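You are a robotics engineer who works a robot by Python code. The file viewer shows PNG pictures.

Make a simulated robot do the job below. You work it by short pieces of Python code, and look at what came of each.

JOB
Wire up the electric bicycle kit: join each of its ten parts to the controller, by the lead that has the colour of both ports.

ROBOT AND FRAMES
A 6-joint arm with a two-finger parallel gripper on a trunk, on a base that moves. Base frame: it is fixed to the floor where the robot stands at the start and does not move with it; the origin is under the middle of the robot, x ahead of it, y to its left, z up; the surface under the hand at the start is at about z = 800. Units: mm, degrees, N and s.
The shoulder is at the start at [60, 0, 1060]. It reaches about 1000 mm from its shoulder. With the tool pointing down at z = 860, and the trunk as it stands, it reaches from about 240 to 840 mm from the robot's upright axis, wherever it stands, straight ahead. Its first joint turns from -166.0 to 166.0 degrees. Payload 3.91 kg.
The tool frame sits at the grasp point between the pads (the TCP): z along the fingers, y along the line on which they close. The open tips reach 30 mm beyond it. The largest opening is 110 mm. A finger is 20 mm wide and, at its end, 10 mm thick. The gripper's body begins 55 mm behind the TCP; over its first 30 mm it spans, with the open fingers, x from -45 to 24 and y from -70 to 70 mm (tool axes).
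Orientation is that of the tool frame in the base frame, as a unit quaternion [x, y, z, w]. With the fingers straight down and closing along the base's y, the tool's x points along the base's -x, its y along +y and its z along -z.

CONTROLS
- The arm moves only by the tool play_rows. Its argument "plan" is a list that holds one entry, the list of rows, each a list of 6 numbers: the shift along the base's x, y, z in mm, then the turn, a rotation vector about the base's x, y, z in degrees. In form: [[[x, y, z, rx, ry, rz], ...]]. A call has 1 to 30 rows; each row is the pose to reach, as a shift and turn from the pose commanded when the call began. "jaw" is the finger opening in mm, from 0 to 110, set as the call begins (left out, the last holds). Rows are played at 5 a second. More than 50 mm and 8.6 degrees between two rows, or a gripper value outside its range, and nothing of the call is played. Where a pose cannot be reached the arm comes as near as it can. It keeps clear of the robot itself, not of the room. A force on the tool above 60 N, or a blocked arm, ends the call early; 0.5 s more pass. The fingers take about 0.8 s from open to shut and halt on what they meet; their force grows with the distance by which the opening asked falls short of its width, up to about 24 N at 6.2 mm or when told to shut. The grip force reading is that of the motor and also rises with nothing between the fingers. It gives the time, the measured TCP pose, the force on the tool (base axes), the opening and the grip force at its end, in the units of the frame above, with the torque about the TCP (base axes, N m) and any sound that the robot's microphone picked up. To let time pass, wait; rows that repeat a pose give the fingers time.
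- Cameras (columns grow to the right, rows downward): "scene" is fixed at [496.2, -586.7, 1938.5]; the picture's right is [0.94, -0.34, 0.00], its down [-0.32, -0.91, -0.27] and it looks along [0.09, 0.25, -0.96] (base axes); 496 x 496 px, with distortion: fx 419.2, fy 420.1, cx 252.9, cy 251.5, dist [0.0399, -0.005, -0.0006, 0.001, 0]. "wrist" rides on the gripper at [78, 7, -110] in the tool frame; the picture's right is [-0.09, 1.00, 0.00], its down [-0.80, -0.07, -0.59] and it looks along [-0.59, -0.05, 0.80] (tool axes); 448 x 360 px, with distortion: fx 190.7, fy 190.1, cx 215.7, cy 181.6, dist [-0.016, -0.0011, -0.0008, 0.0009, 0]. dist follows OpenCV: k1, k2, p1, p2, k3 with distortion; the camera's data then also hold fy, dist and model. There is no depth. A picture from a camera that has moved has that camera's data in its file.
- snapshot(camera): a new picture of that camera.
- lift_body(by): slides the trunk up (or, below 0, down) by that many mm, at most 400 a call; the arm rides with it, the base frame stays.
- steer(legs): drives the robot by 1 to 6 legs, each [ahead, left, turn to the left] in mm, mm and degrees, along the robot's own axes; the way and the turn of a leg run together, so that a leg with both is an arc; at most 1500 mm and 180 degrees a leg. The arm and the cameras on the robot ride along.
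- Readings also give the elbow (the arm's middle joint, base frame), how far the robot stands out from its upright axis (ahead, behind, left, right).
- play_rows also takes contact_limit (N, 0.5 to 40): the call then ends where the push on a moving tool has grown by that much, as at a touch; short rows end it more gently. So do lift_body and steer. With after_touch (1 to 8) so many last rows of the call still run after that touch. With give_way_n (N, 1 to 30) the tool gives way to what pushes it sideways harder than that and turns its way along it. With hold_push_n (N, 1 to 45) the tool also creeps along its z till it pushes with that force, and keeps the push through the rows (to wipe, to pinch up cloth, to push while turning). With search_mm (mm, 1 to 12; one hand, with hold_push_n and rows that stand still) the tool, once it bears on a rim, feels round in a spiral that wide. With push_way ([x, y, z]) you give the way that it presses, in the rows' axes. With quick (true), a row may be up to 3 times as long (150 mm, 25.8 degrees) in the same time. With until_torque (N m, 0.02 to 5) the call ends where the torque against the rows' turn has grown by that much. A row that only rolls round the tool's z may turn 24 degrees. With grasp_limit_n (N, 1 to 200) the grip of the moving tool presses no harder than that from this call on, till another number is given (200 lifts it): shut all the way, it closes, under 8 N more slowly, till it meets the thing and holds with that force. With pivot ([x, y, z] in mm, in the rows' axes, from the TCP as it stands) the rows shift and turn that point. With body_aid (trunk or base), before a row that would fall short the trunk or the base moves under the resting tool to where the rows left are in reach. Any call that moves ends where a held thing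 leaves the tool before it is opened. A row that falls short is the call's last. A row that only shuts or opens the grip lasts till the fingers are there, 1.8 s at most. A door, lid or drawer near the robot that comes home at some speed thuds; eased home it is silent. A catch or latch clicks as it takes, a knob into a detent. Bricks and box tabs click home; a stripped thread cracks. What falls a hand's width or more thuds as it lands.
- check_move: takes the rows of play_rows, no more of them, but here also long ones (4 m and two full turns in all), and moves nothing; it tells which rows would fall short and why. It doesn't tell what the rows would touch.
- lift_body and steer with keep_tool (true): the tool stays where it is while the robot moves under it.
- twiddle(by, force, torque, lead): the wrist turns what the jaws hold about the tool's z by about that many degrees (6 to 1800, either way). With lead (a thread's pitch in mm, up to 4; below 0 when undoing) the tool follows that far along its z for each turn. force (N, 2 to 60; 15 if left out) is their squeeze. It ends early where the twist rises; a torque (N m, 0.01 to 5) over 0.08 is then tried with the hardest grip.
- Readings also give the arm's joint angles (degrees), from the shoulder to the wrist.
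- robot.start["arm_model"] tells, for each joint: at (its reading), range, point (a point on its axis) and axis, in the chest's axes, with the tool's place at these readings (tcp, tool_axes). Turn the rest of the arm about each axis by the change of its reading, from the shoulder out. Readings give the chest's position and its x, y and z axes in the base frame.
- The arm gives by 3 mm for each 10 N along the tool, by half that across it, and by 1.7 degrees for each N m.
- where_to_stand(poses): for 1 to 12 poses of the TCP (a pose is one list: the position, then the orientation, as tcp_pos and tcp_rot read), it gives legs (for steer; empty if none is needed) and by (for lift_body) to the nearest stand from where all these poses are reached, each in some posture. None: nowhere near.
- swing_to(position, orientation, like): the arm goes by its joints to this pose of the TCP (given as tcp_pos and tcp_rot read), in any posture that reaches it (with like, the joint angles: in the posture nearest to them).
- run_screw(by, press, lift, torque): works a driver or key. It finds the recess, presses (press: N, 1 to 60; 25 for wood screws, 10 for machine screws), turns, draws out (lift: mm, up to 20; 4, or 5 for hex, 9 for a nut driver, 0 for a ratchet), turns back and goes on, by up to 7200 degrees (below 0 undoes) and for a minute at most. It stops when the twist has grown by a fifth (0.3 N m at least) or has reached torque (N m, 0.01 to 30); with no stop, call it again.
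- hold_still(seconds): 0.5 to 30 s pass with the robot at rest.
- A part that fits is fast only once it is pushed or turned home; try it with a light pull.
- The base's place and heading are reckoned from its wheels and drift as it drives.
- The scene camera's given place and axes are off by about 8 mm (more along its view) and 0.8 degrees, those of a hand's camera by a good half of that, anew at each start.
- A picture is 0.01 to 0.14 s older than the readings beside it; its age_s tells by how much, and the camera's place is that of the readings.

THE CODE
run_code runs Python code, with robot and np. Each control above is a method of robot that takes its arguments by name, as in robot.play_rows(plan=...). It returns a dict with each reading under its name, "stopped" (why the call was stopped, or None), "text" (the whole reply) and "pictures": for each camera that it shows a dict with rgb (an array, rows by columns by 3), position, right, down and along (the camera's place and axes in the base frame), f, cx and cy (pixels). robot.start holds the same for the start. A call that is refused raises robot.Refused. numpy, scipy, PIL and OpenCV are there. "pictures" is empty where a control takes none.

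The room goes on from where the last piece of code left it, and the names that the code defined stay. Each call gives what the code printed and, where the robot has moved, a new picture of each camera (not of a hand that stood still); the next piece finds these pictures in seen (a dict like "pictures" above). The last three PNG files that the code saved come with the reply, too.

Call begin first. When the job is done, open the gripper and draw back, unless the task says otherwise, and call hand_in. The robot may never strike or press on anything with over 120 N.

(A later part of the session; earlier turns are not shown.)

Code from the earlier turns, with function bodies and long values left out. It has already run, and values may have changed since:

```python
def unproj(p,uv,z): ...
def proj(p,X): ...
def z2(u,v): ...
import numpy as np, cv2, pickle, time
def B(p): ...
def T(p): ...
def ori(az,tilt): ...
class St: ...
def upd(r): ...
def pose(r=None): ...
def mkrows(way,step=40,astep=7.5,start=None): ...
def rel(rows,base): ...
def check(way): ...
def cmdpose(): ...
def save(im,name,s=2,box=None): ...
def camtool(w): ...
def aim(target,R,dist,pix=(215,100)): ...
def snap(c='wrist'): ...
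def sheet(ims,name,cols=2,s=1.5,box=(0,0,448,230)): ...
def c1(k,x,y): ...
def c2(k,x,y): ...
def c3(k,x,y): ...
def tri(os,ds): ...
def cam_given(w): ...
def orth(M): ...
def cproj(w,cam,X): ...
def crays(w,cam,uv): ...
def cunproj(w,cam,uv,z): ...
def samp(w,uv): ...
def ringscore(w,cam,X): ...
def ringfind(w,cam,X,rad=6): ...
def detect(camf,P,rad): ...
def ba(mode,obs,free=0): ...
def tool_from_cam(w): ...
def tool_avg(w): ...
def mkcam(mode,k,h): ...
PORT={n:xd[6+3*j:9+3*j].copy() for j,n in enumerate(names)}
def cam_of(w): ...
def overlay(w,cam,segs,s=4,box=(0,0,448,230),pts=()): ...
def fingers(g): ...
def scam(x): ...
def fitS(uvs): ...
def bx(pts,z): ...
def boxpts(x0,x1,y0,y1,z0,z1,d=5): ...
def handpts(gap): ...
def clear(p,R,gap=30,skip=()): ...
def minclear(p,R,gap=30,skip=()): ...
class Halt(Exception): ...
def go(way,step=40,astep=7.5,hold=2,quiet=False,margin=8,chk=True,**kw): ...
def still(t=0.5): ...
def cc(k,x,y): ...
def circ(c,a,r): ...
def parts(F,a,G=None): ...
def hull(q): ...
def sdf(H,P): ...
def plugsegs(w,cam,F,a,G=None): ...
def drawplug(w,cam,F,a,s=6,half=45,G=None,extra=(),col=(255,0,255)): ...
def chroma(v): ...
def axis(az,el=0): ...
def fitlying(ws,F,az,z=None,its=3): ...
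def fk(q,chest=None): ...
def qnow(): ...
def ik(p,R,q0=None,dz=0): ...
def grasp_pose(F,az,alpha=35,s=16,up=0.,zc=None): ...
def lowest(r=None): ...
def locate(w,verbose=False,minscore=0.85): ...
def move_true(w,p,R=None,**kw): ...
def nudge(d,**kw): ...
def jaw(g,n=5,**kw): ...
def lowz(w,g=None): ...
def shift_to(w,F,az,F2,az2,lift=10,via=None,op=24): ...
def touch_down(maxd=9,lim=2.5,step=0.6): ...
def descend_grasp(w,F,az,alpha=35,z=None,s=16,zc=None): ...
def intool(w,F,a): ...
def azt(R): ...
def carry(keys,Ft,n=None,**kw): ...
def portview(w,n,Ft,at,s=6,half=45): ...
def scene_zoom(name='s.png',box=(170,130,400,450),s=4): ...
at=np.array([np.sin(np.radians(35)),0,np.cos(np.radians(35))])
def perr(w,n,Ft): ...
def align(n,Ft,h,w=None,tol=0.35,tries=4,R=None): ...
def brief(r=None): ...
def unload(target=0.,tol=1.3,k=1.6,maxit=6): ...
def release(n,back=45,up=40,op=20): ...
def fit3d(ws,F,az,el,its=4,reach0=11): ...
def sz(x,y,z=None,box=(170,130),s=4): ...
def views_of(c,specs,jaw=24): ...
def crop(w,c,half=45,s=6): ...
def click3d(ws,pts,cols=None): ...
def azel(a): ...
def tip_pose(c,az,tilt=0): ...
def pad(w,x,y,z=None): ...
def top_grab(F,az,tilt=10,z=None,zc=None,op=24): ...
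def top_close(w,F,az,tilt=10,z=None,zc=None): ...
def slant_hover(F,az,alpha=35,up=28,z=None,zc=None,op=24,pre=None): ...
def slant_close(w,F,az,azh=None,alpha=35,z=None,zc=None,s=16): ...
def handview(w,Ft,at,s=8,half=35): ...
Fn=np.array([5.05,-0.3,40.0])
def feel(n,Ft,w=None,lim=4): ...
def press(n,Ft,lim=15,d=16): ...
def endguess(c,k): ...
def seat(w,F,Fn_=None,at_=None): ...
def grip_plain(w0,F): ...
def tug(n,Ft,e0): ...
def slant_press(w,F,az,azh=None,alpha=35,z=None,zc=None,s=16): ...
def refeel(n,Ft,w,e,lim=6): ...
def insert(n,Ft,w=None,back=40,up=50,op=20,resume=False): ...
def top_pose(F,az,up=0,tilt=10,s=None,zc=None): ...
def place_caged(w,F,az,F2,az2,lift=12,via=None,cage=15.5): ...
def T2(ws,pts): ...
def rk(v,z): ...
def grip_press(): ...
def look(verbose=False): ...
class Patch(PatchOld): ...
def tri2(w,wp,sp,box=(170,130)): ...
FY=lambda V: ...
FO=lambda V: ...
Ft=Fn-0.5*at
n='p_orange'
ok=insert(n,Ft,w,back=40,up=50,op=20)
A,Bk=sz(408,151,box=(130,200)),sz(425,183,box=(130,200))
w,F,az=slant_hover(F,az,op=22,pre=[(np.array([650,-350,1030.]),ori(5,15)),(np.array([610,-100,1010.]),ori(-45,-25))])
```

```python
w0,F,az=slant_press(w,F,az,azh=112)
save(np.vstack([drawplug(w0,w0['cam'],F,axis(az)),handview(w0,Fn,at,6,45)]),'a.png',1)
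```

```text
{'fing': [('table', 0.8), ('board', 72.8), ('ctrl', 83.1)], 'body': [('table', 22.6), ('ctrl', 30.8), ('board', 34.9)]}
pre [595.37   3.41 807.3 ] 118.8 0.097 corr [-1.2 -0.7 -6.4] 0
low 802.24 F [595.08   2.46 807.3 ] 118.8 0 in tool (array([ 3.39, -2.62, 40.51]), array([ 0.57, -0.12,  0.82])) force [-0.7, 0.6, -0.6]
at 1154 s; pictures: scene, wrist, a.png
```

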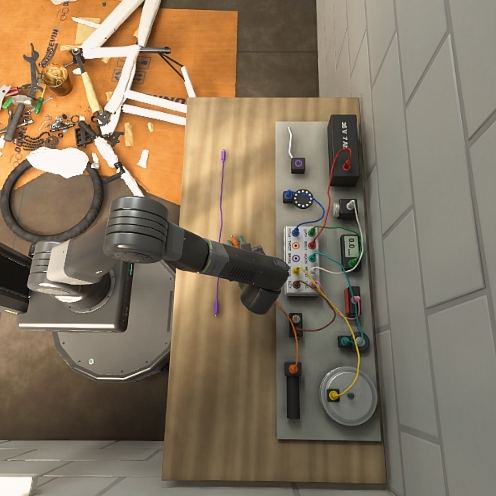

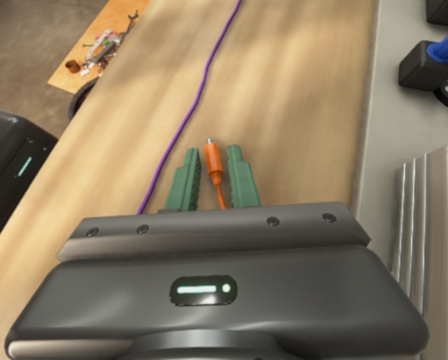

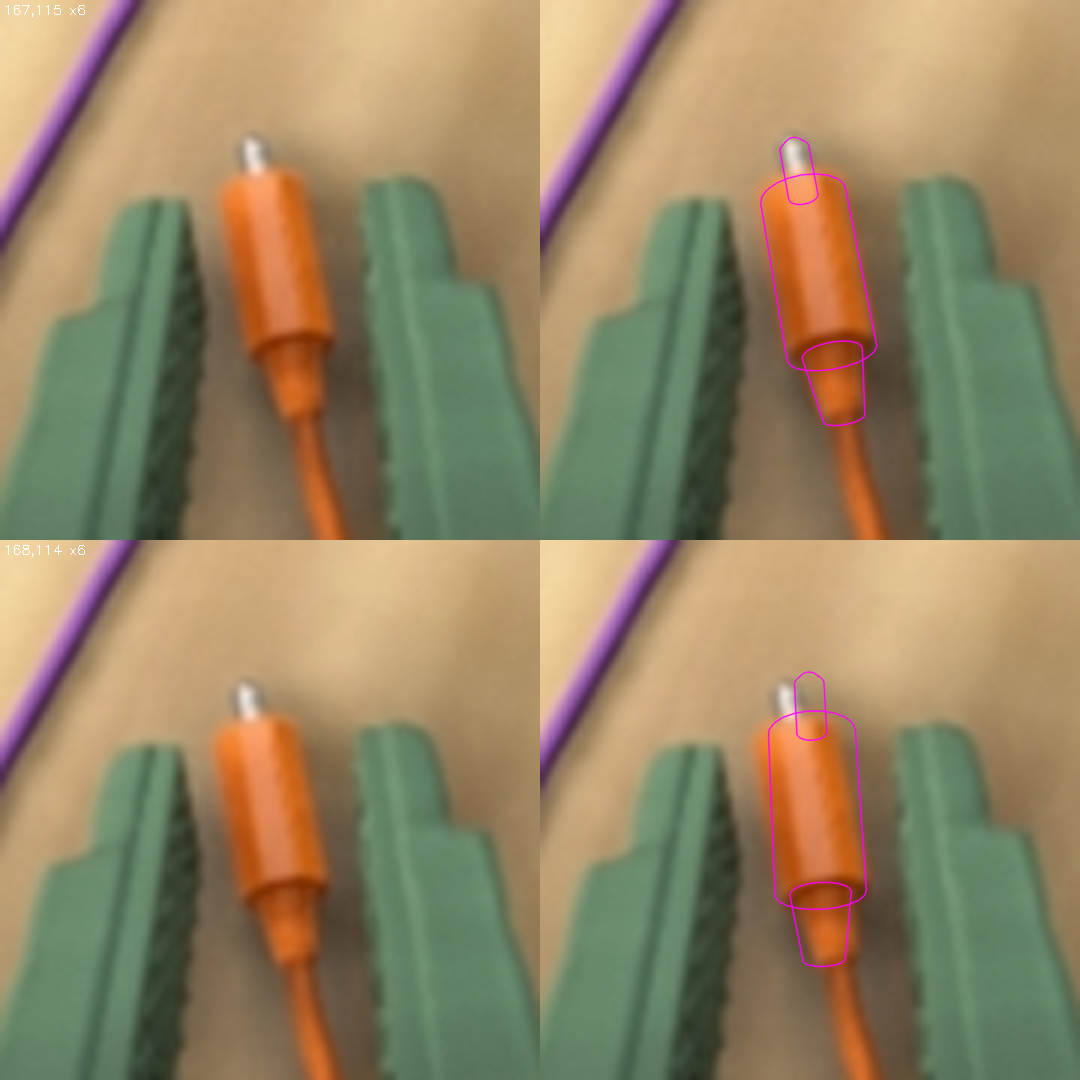

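```python
nudge([0,0,1.2],margin=None,quiet=True); w0=look(); print(lowz(w0))
w1,w2=grip_press()
save(np.vstack([handview(w1,Fn,at,6,35),handview(w2,Fn,at,6,35)]),'a.png',1); brief()
```

```text
803.2792551855354
light gap 12.0 hit True 800.6
t 1161.8 p [611.2 -30.1 826. ] az,tilt [-68. -56.] F [2.  0.1 3.3] gap 11.4 J [ 2. 48. 80. 49. 85. 45.]  
low 800.6 0
t 1163.7 p [612.7 -30.6 848.1] az,tilt [-68. -55.] F [0.2 0.3 0. ] gap 11.4 J [ 2. 46. 80. 49. 87. 48.]
at 1164 s; pictures: scene, wrist, a.png
```

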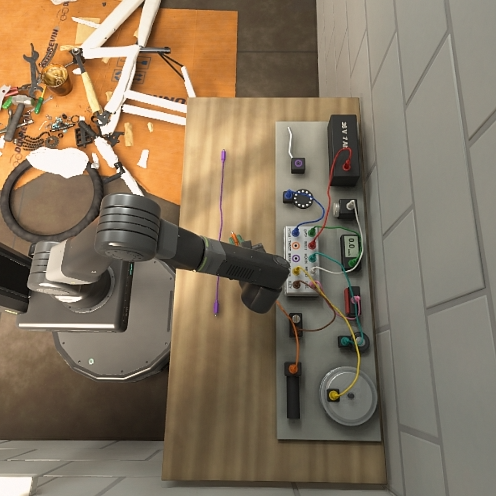

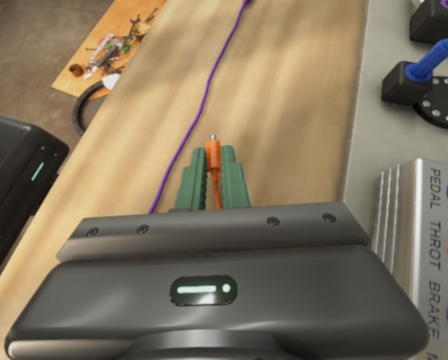

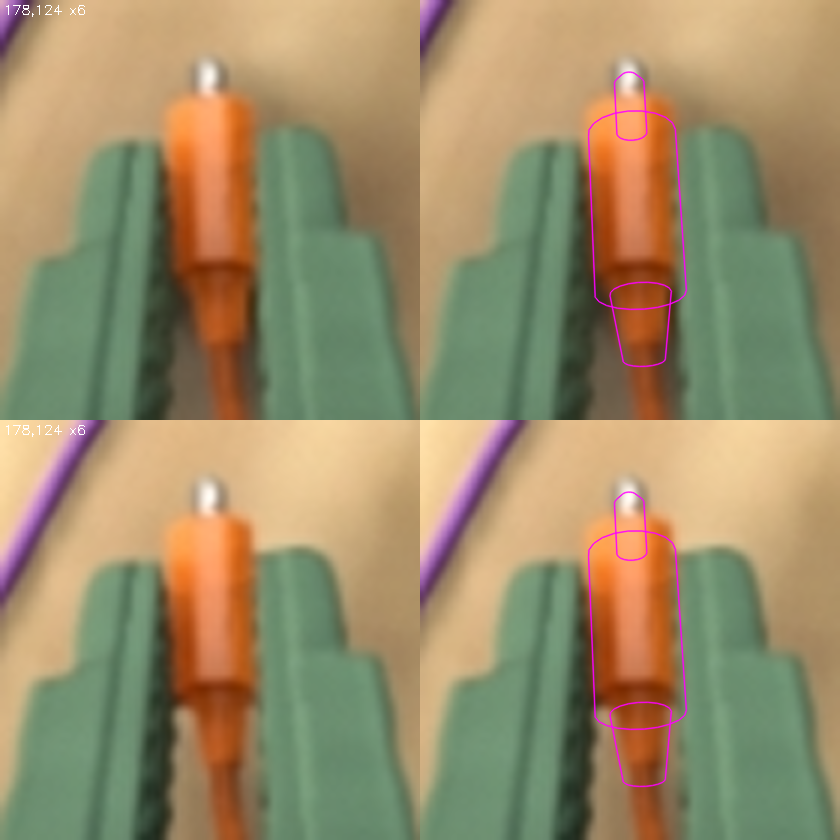

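```python
Ft=Fn+2.8*at; n='c_orange'
save(handview(w2,Ft,at,6,35),'b.png',1)
for a in (0,8,15,22):
    R=ori(a,35); p=PORT[n]-R@Ft
    print(a,clear(p,R,20), ik(p,R,np.array([-14,36,96,-49,26,77.]))[0].round(0))
carry([((610,-15,880),-65,-40),((690,-45,990),-35,5),((795,-50,1000),-5,30),((775,-33,945),10,35)],Ft,step=16)
w=look(True); scene_zoom('s.png',box=(170,170,400,450),s=4)
```

```text
0 {'fing': [('plug_c_blue', 2.8), ('ctrl', 7.7), ('plug_c_red', 30.5)], 'body': [('plug_c_yellow', 59.1), ('plug_c_blue', 59.1), ('plug_c_brown', 67.0)]} [-18.  35.  96. -33.  19.  47.]
8 {'fing': [('plug_c_blue', 5.7), ('ctrl', 7.7), ('plug_c_red', 29.1)], 'body': [('plug_c_yellow', 53.3), ('plug_c_brown', 59.1), ('plug_c_blue', 61.6)]} [-17.  34.  93. -16.  18.  22.]
15 {'fing': [('plug_c_blue', 7.7), ('ctrl', 7.7), ('plug_c_red', 27.4)], 'body': [('plug_c_yellow', 47.8), ('plug_c_brown', 51.5), ('plug_c_blue', 63.6)]} [-15.  34.  91.   0.  20.  -0.]
22 {'fing': [('ctrl', 7.7), ('plug_c_blue', 7.7), ('plug_c_red', 25.2)], 'body': [('plug_c_yellow', 42.6), ('plug_c_brown', 43.6), ('plug_c_blue', 65.7)]} [   1.   35.   96. -140.  -21.  123.]
t 1169.2 p [755.6 -36.  984.2] az,tilt [10. 35.] F [-0.3 -0.3 -0.2] gap 11.4 J [-16.  27.  85.  -6.  33.  10.]  
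rings ['p_purple', 'c_orange', 'c_purple'] (array([ 0.26, -0.15,  0.25, -0.03, -0.04,  0.03]), np.float64(0.04))
at 1169 s; pictures: scene, wrist, b.png, s.png
```

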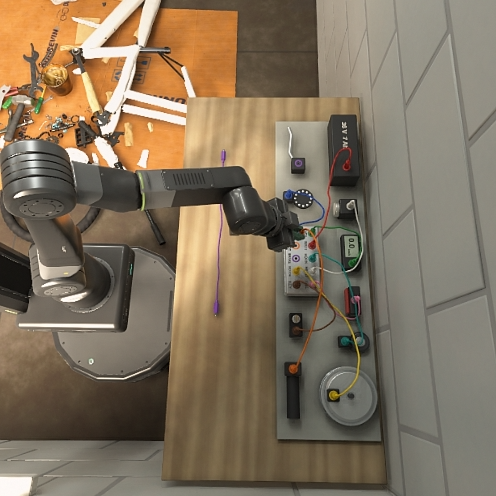

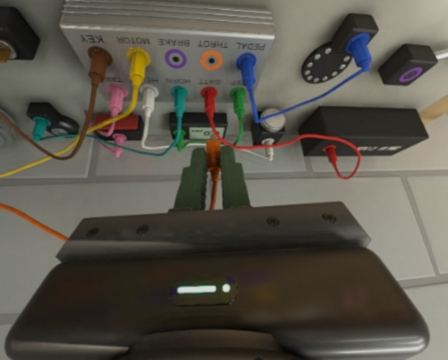

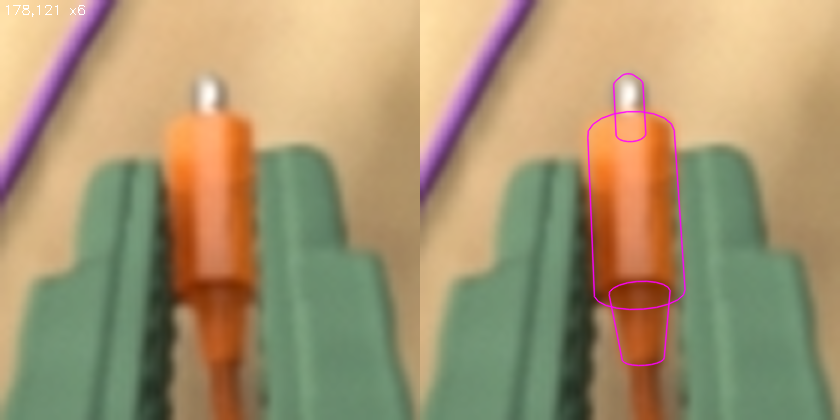

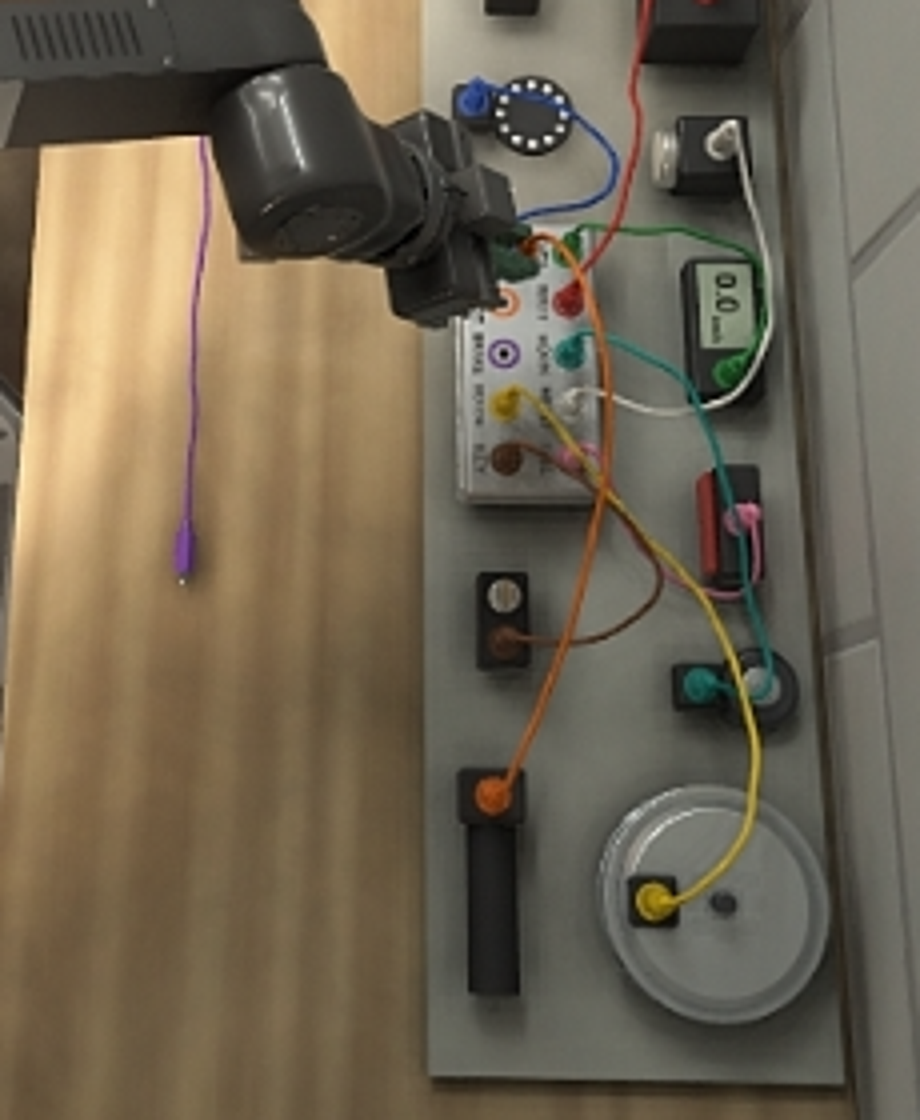

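```python
carry([(PORT[n]+[0,0,45],14,35),(PORT[n]+[0,0,22],14,35)],Ft,step=12,margin=4)
w=look(True); save(portview(w,n,Ft,at),'a.png',1)
```

```text
t 1171.2 p [752.6 -35.5 914. ] az,tilt [14. 35.] F [-0.3 -0.  -0.3] gap 11.4 J [-15.  32.  90.  -1.  23.   2.]  
rings ['c_orange', 'c_purple'] (array([ 0.16,  0.3 ,  0.34, -0.  , -0.03,  0.04]), np.float64(0.06))
at 1171 s; pictures: scene, wrist, a.png
```

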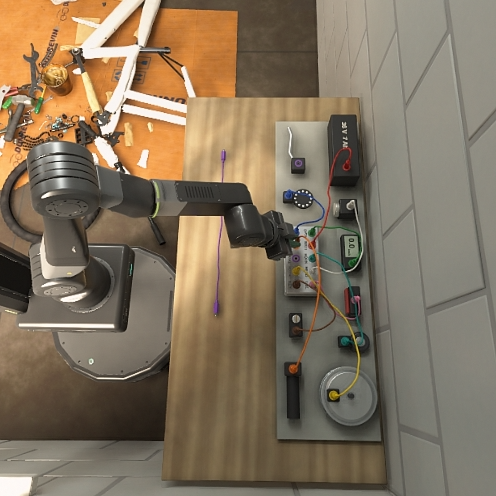

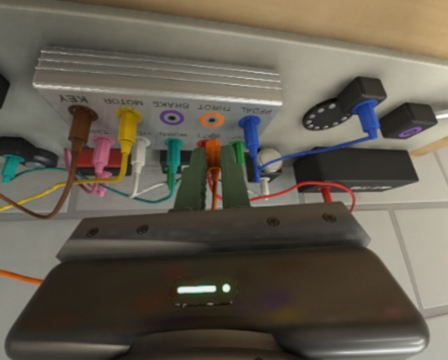

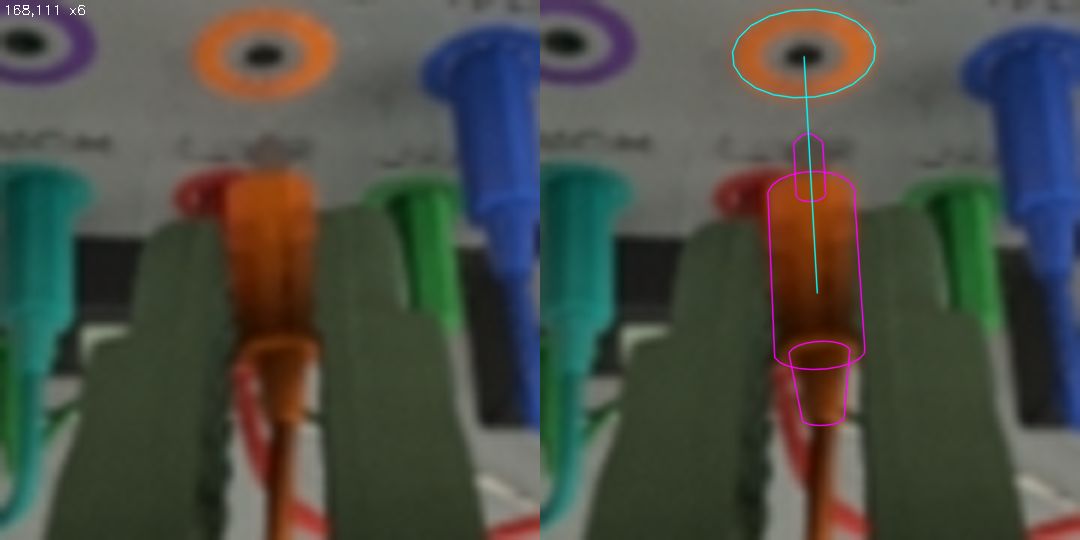

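```python
ok=insert(n,Ft,w,back=40,up=50,op=20); print(ok)
scene_zoom('s.png',box=(170,130,400,450),s=4)
```

```text
aligned [-0.77  0.19 12.74] 1 rings
t 1177.5 p [751.3 -36.2 897.5] az,tilt [14. 35.] F [ 0.2 -1.3 -0.4] gap 11.4 J [-15.  33.  91.  -2.  20.   3.] STOP 
felt [-0.39 -0.19  7.84] 1
t 1180.4 p [752.5 -35.7 897.4] az,tilt [14. 35.] F [ 0.7 -0.7 -0.8] gap 11.4 J [-15.  34.  91.  -2.  20.   3.] STOP 
refelt [ 0.39 -0.19  6.48] 1
t 1184.6 p [750.7 -35.6 891.2] az,tilt [14. 35.] F [-1.3  0.9  2.1] gap 11.4 J [-15.  34.  91.  -1.  19.   1.] STOP snap
pressed [-0.77 -0.15  0.51] 1 snap
pull stop True F [ 0.7 -0.4 -0.7] rose by -0.16 
t 1190.6 p [727.3 -42.5 973.7] az,tilt [14. 35.] F [ 0.2  0.2 -0.9] gap 20.4 J [-15.  25.  90.  -1.  31.   2.]  
c_orange OK
True
at 1191 s; pictures: scene, wrist, a.png, s.png
```

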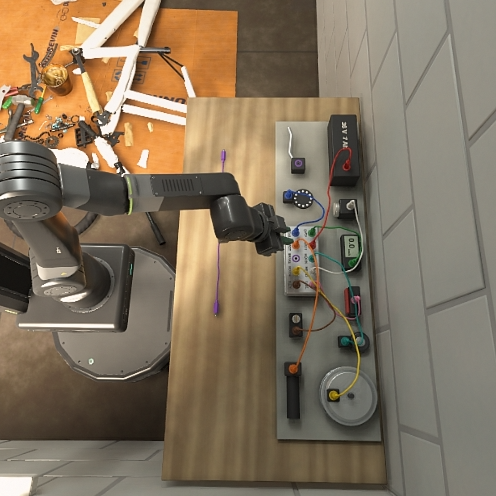

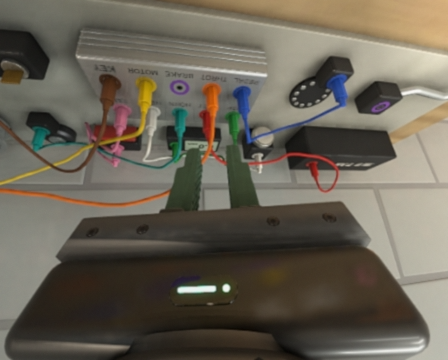

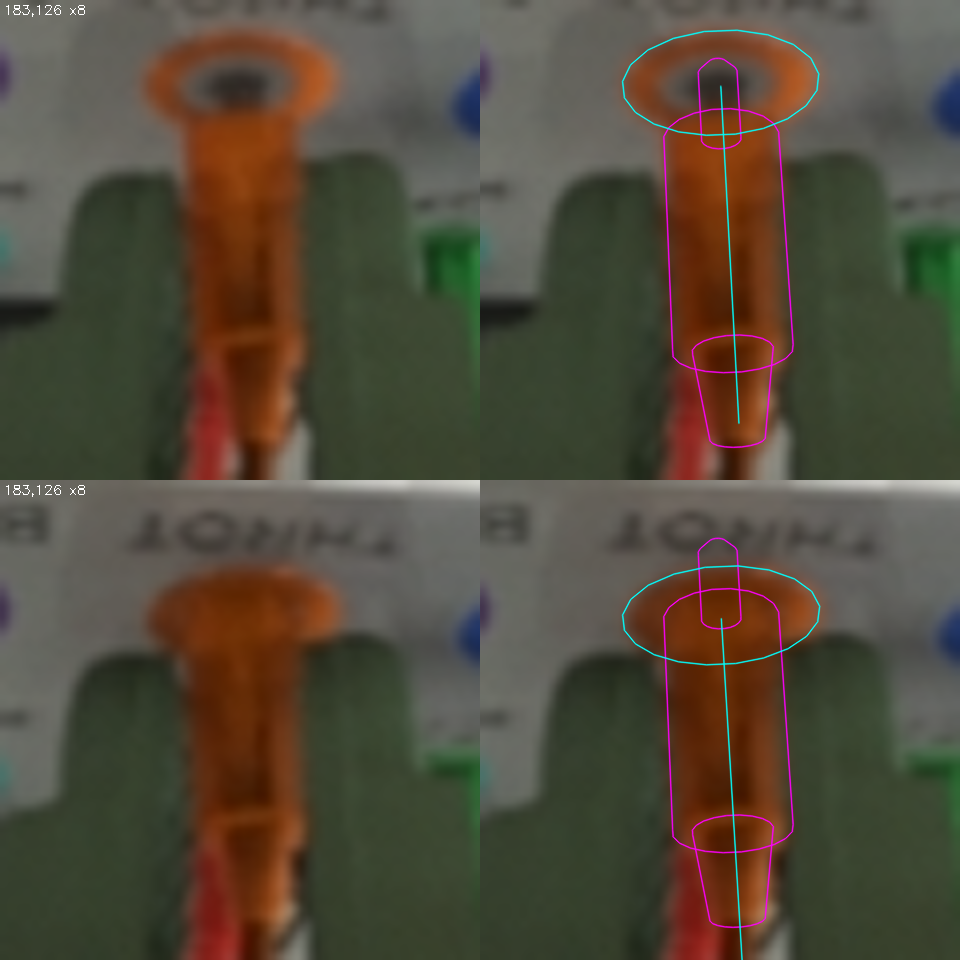

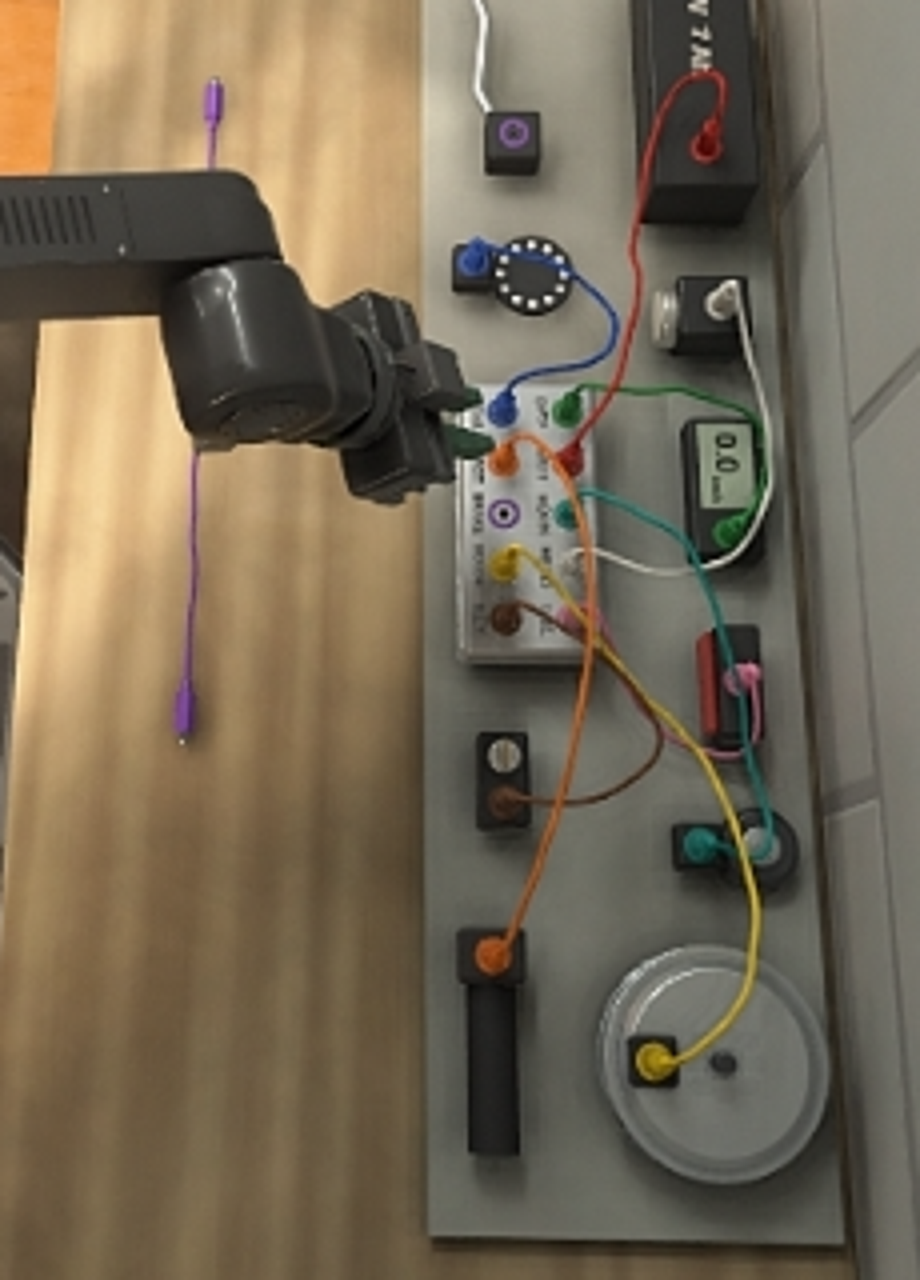

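```python
FEAT=None
A,Bk=sz(183,736),sz(185,704); az=azel(A-Bk)[0]; F=A; print(A,Bk,az)
p,R=grasp_pose(F,az); print(clear(p,R,22),ik(p,R,np.array([0,45,108,-80,55,-40.])))
w,F,az=slant_hover(F,az,op=22,pre=[(np.array([640,-90,1020.]),ori(30,5)),(np.array([570,-160,970.]),ori(70,-35))])
```

```text
[ 556.88 -212.8   807.3 ] [ 557.3  -191.17  807.3 ] -91.11250659798031
{'fing': [('table', 0.8), ('board', 134.7), ('ctrl', 153.9)], 'body': [('table', 22.6), ('board', 95.4), ('ctrl', 111.3)]} (array([-21.4 ,  42.8 , 113.18, -55.66,  66.58, -24.18]), np.float64(1.4328178445308402e-13))
hover [ 557.3  -207.38  807.3 ] -91.2 0.076 0 {'fing': [('table', 0.8), ('board', 134.2), ('ctrl', 153.3)], 'body': [('table', 22.6), ('board', 94.9), ('ctrl', 110.7)]}
t 1194.8 p [ 558.8 -176.7  852.4] az,tilt [ 89. -55.] F [0.6 0.4 0.4] gap 22.4 J [-22.  39. 112. -54.  69. -28.]
at 1195 s; pictures: scene, wrist, a.png
```

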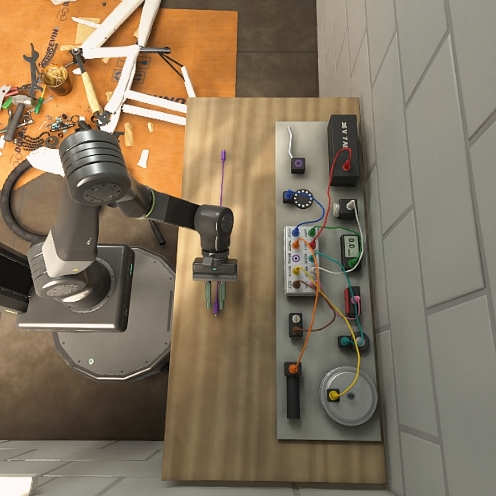

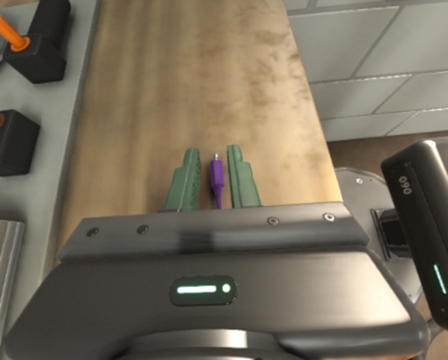

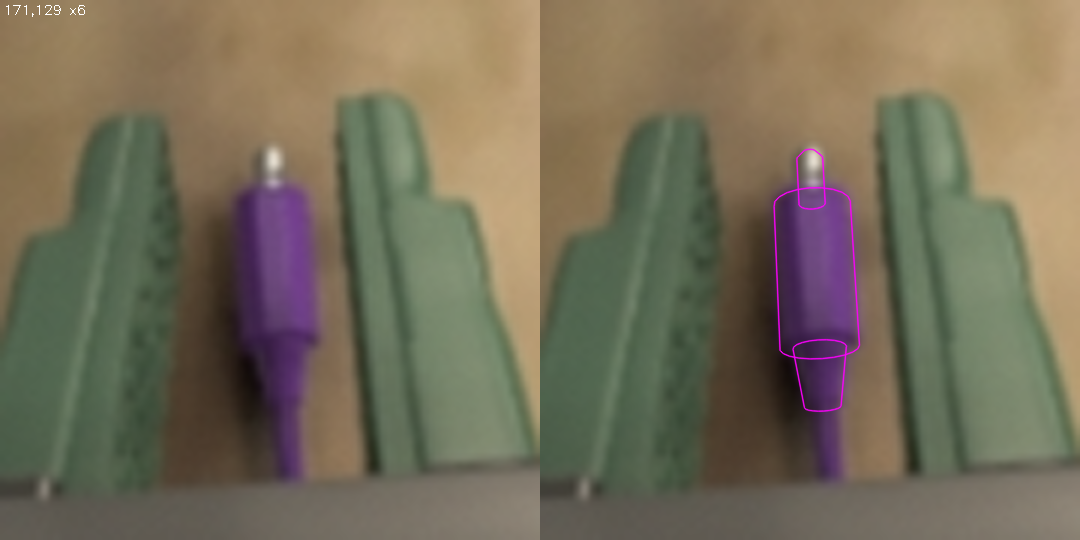

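```python
w0,F,az=slant_press(w,F,az)
ft,aa=intool(w0,F,axis(az))
if abs(ft[1])<2.2 and abs(ft[2]-41.5)<2.5 and lowz(w0)<806:
    if lowz(w0)>803.8: nudge([0,0,803-lowz(w0)],margin=None,quiet=True)
    w1,w2=grip_press()
    save(np.vstack([handview(w0,Fn,at,6,35),handview(w1,Fn,at,6,35),handview(w2,Fn,at,6,35)]),'a.png',1); brief()
else: save(handview(w0,Fn,at,6,35),'a.png',1)
```

```text
{'fing': [('table', 0.8), ('board', 133.2), ('ctrl', 152.3)], 'body': [('table', 22.6), ('board', 94.9), ('ctrl', 110.7)]}
pre [ 557.37 -207.62  807.3 ] -90.9 0.056 corr [-0.7 -0.6 -4.7] 0
low 804.41 F [ 558.07 -207.61  807.3 ] -90.6 0 in tool (array([ 1.9 , -1.66, 41.96]), array([ 0.57, -0.01,  0.82])) force [-0.6, -0.1, 0.0]
light gap 11.9 hit True 799.5
t 1205.0 p [ 556.3 -172.9  825. ] az,tilt [ 89. -55.] F [1.1 1.6 1.4] gap 11.4 J [-22.  43. 113. -55.  67. -24.]  
low 799.5 0
t 1206.3 p [ 557.4 -172.5  852. ] az,tilt [ 89. -55.] F [0.6 0.2 0.1] gap 11.4 J [-22.  40. 113. -54.  69. -28.]
at 1206 s; pictures: scene, wrist, a.png
```

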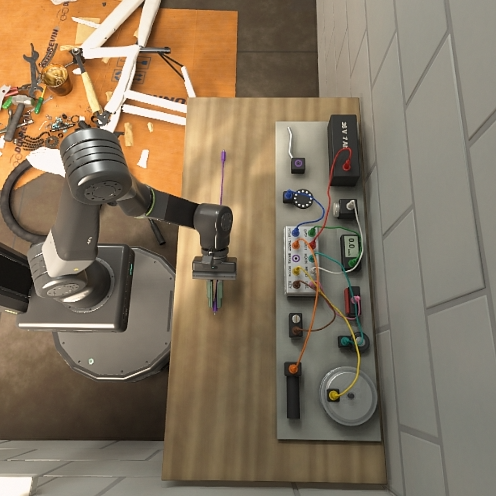

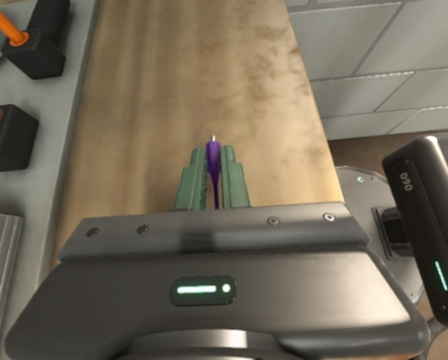

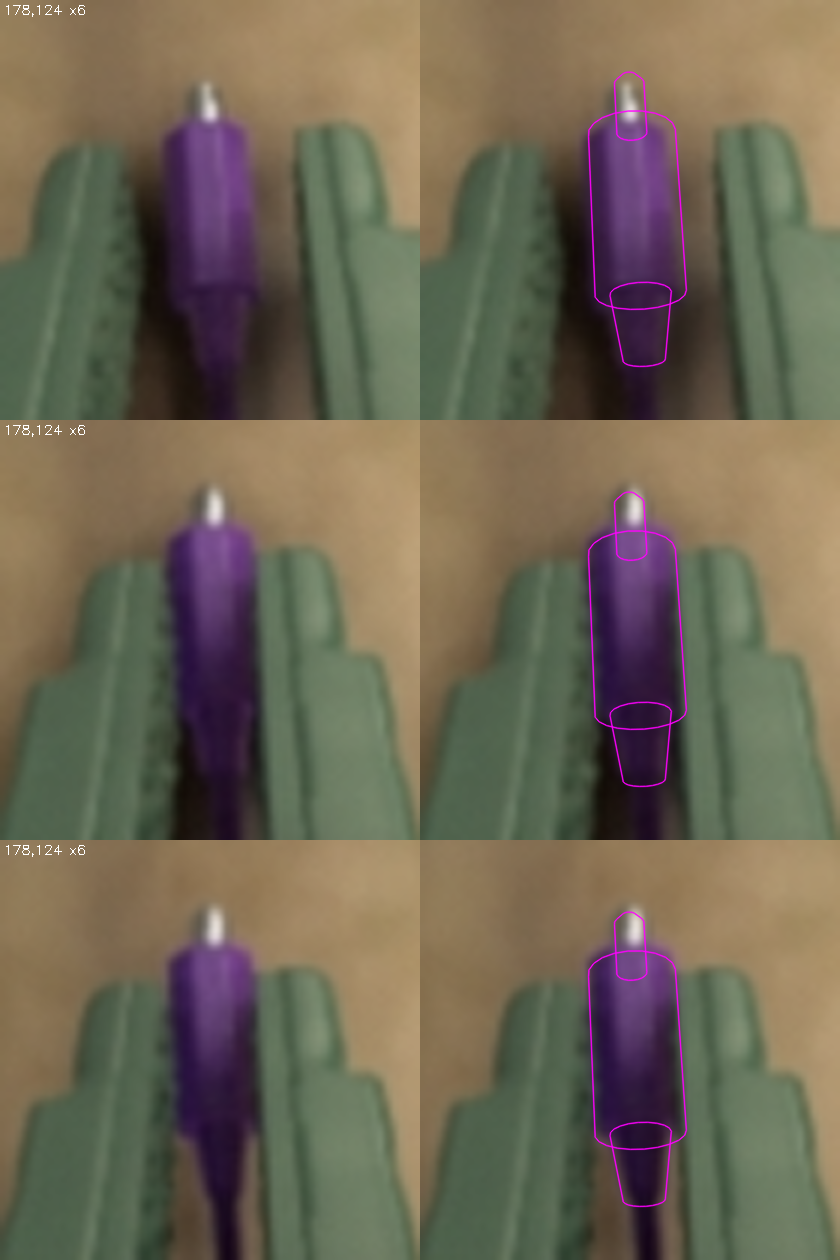

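```python
Ft=Fn+1.2*at; n='c_purple'
R=ori(0,35); p=PORT[n]-R@Ft
print(clear(p,R,11.4),clear(p,R,18), ik(p,R,np.array([-14,36,96,-49,26,77.]))[0].round(0))
carry([((575,-180,870),85,-42),((650,-110,905),50,0),((725,-70,900),8,32),(PORT[n]+[-20,0,36],0,35),(PORT[n]+[0,0,30],0,35),(PORT[n]+[0,0,22],0,35)],Ft,step=14,margin=3)
w=look(True); save(portview(w,n,Ft,at),'a.png',1); scene_zoom('s.png',box=(170,130,400,450),s=3)
```

```text
{'fing': [('plug_c_orange', 6.1), ('ctrl', 6.2), ('plug_c_yellow', 6.6)], 'body': [('plug_c_blue', 57.8), ('plug_c_yellow', 57.8), ('plug_c_orange', 57.8)]} {'fing': [('plug_c_orange', 2.8), ('plug_c_yellow', 3.4), ('ctrl', 6.2)], 'body': [('plug_c_blue', 57.8), ('plug_c_yellow', 57.8), ('plug_c_orange', 57.8)]} [-14.  35.  96. -27.  17.  38.]
t 1213.0 p [750.4 -67.2 909.5] az,tilt [-0. 35.] F [ 1.4 -0.6 -1.1] gap 11.4 J [-14.  32.  95. -24.  20.  34.]  
rings ['c_purple'] (array([ 0.11, -0.05,  0.17, -0.  , -0.02, -0.  ]), np.float64(0.01))
at 1213 s; pictures: scene, wrist, a.png, s.png
```

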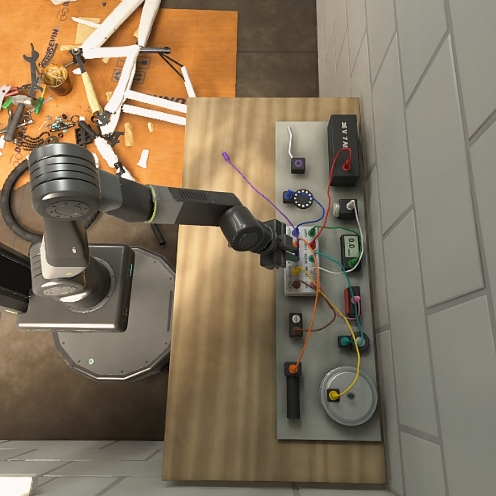

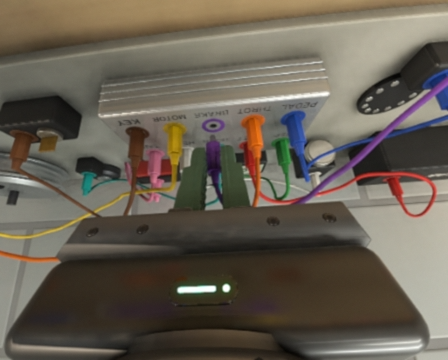

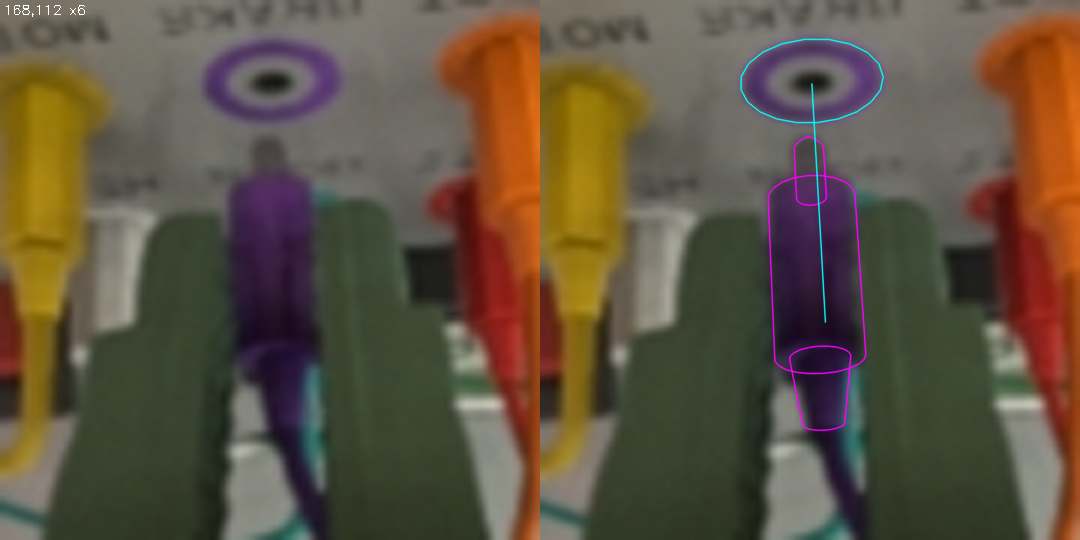

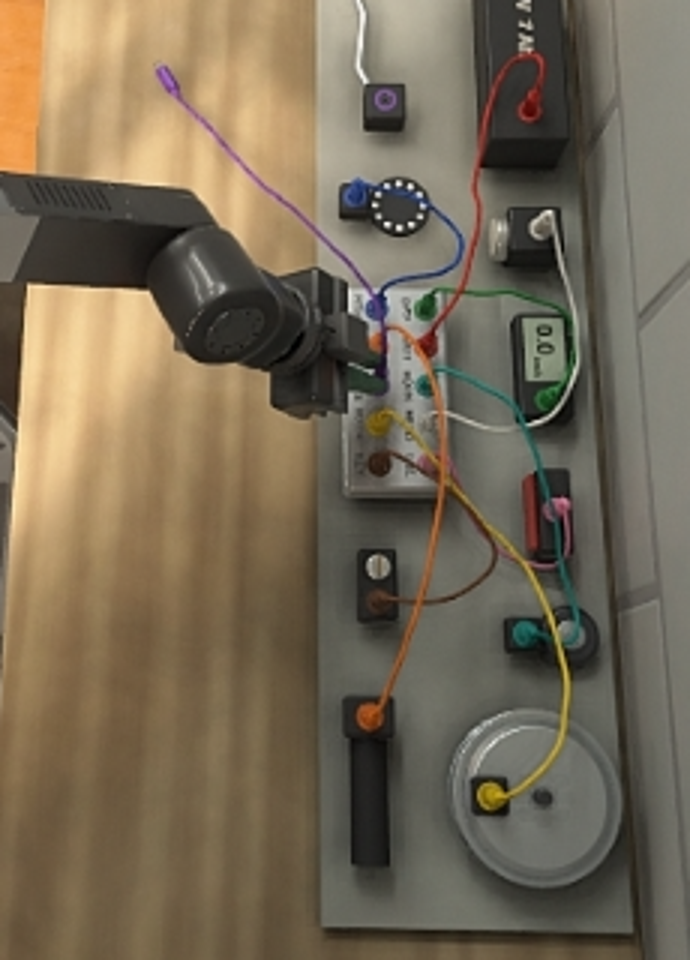

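```python
ok=insert(n,Ft,w,back=40,up=50,op=18); print(ok)
scene_zoom('s.png',box=(170,110,400,430),s=4)
```

```text
aligned [-0.86 -2.24 12.71] 0 rings
t 1219.3 p [751.2 -66.7 896. ] az,tilt [-0. 35.] F [ 0.5  0.4 -0.1] gap 11.4 J [-14.  34.  96. -27.  18.  37.] STOP 
felt [-0.07 -0.67  7.04] 0
t 1223.5 p [751.  -67.3 889.3] az,tilt [ 0. 36.] F [-0.6  1.1  2.6] gap 11.4 J [-14.  34.  96. -29.  16.  39.] STOP snap
pressed [-0.14 -0.72 -0.2 ] 0 snap
pull stop True F [-0.1 -0.  -1.8] rose by 0.29 
t 1229.4 p [728.  -66.2 971.7] az,tilt [-0. 35.] F [ 0.4 -0.4  0. ] gap 18.3 J [-16.  25.  93. -18.  29.  29.]  
c_purple OK
True
at 1229 s; pictures: scene, wrist, a.png, s.png
```

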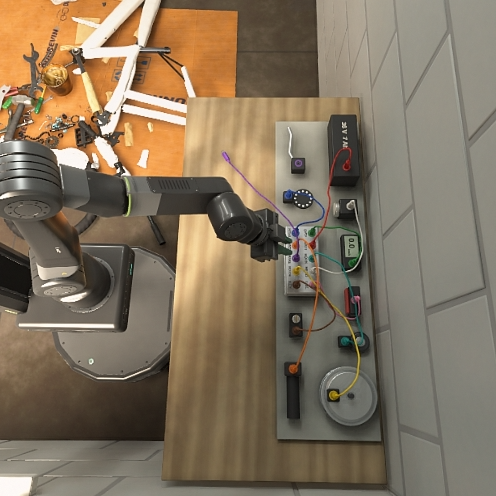

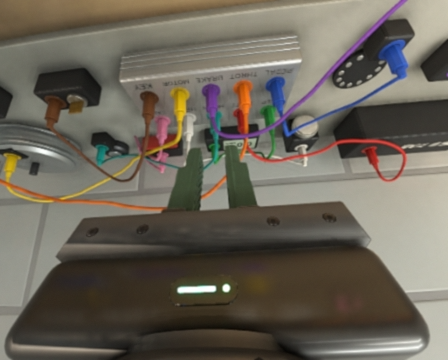

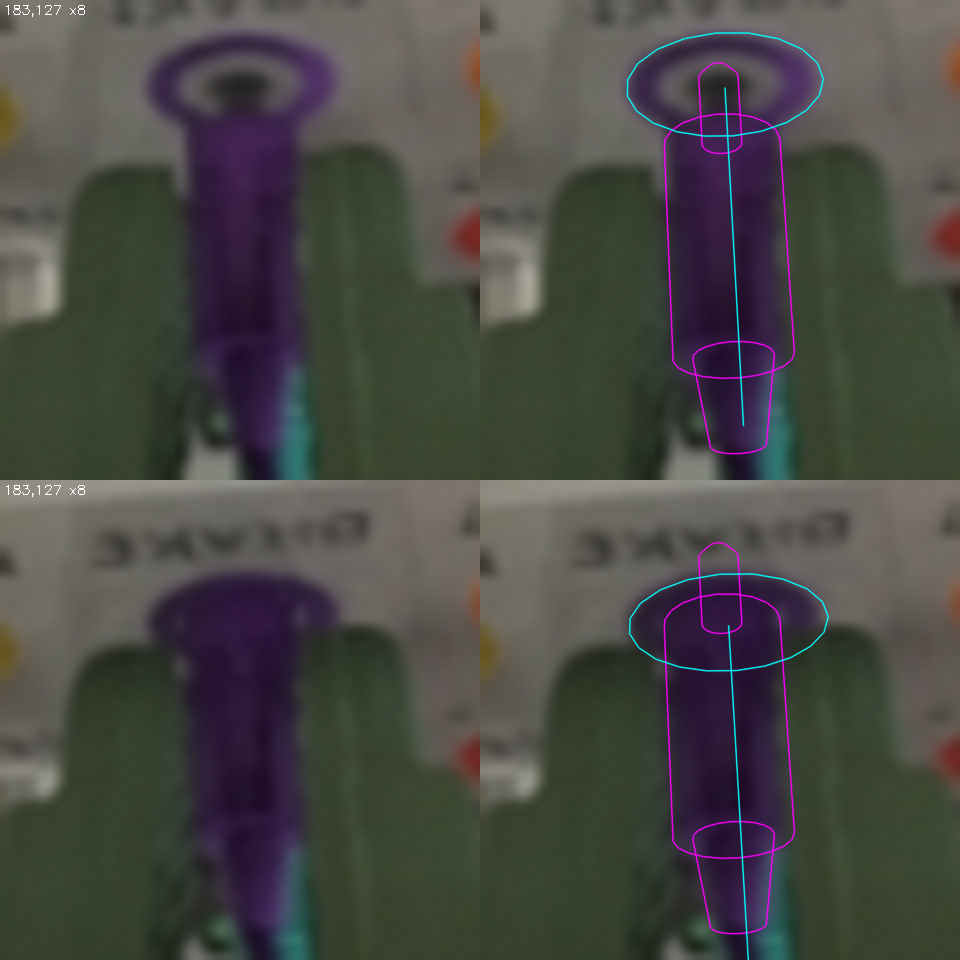

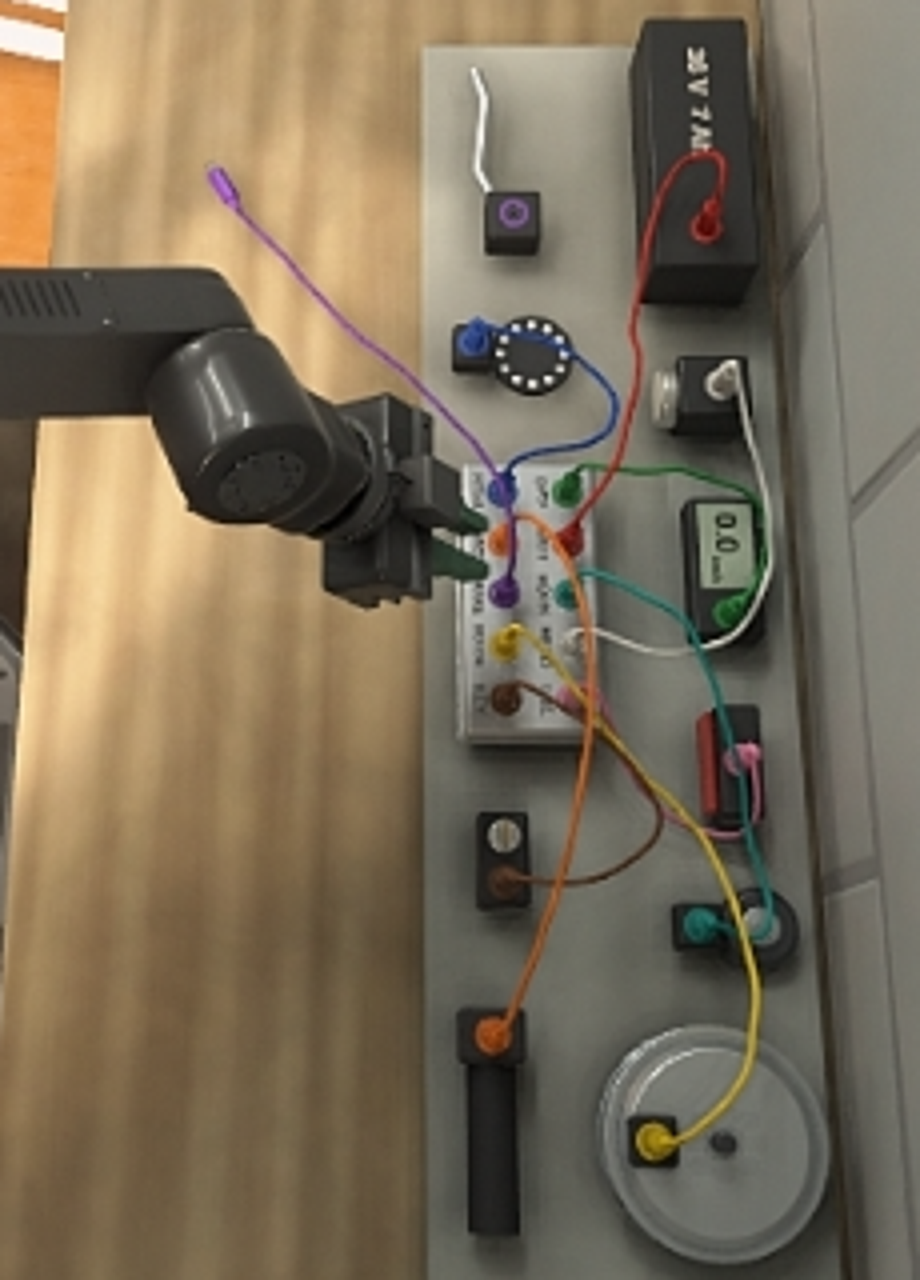

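```python
A,Bk=sz(215,171,box=(170,110)),sz(229,197,box=(170,110)); az=azel(A-Bk)[0]; F=A; print(A,Bk,az)
for a in (az,110,105,100,95):
    p,R=grasp_pose(F,a); print(round(a),clear(p,R,22),ik(p,R,np.array([-30,48,80,49,85,45.]))[0].round(0))
for a in (-20,0,15,30,45):
    R=ori(a,35); p=PORT['p_purple']-R@Fn
    print(a,clear(p,R,20), ik(p,R,np.array([-35,45,80,-30,35,45.]))[0].round(0))
```

```text
[560.45 274.89 807.3 ] [571.8  253.15 807.3 ] 117.55955192040366
118 {'fing': [('table', 0.8), ('board', 101.9), ('lever', 131.4)], 'body': [('table', 22.6), ('plug_p_blue', 51.1), ('board', 60.4)]} [-28.  50.  75.  60.  71.  60.]
110 {'fing': [('table', 0.8), ('board', 109.9), ('lever', 141.5)], 'body': [('table', 22.6), ('board', 67.3), ('plug_p_blue', 75.7)]} [-28.  48.  80.  64.  64.  61.]
105 {'fing': [('table', 0.8), ('board', 115.7), ('ped', 146.1)], 'body': [('table', 22.6), ('board', 72.6), ('ped', 88.5)]} [-28.  46.  83.  67.  60.  61.]
100 {'fing': [('table', 0.8), ('board', 121.7), ('ped', 150.2)], 'body': [('table', 22.6), ('board', 78.5), ('ped', 94.6)]} [-28.  45.  85.  70.  56.  61.]
95 {'fing': [('table', 0.8), ('board', 126.8), ('ped', 155.2)], 'body': [('table', 22.6), ('board', 85.1), ('ped', 102.8)]} [-28.  44.  88.  74.  52.  61.]
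-20 {'fing': [('brake', 5.5), ('lever', 15.4), ('board', 35.5)], 'body': [('plug_p_blue', 69.8), ('lever', 72.3), ('brake', 78.7)]} [-44.  52.  66. -41.  52.  87.]
0 {'fing': [('brake', 5.5), ('lever', 12.8), ('board', 35.5)], 'body': [('plug_p_blue', 49.2), ('ped', 75.5), ('lever', 81.1)]} [-41.  48.  74. -39.  36.  69.]
15 {'fing': [('brake', 5.5), ('lever', 13.0), ('board', 35.5)], 'body': [('plug_p_blue', 33.5), ('ped', 68.9), ('brake', 79.0)]} [-39.  46.  76. -29.  28.  46.]
30 {'fing': [('brake', 5.5), ('lever', 14.8), ('board', 35.5)], 'body': [('plug_p_blue', 30.3), ('ped', 68.7), ('brake', 77.7)]} [-36.  45.  74.  -8.  26.  12.]
45 {'fing': [('brake', 5.5), ('lever', 18.2), ('board', 35.5)], 'body': [('plug_p_blue', 33.3), ('ped', 68.9), ('brake', 77.3)]} [-32.  46.  70.  14.  31. -23.]
at 1229 s; pictures: none, as the robot has not moved
```

```python
w,F,az=slant_hover(F,az,op=22,pre=[(np.array([660,-50,1040.]),ori(-10,15)),(np.array([590,190,1010.]),ori(-48,-28))])
```

```text
hover [560.31 272.68 807.3 ] 120.9 0.061 0 {'fing': [('table', 0.8), ('board', 98.9), ('lever', 127.8)], 'body': [('table', 22.6), ('plug_p_blue', 41.8), ('board', 58.0)]}
t 1233.9 p [577.7 243.  858.4] az,tilt [-62. -55.] F [ 0.9  0.1 -0.4] gap 22.4 J [-28.  46.  75.  59.  72.  64.]
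at 1234 s; pictures: scene, wrist, a.png
```

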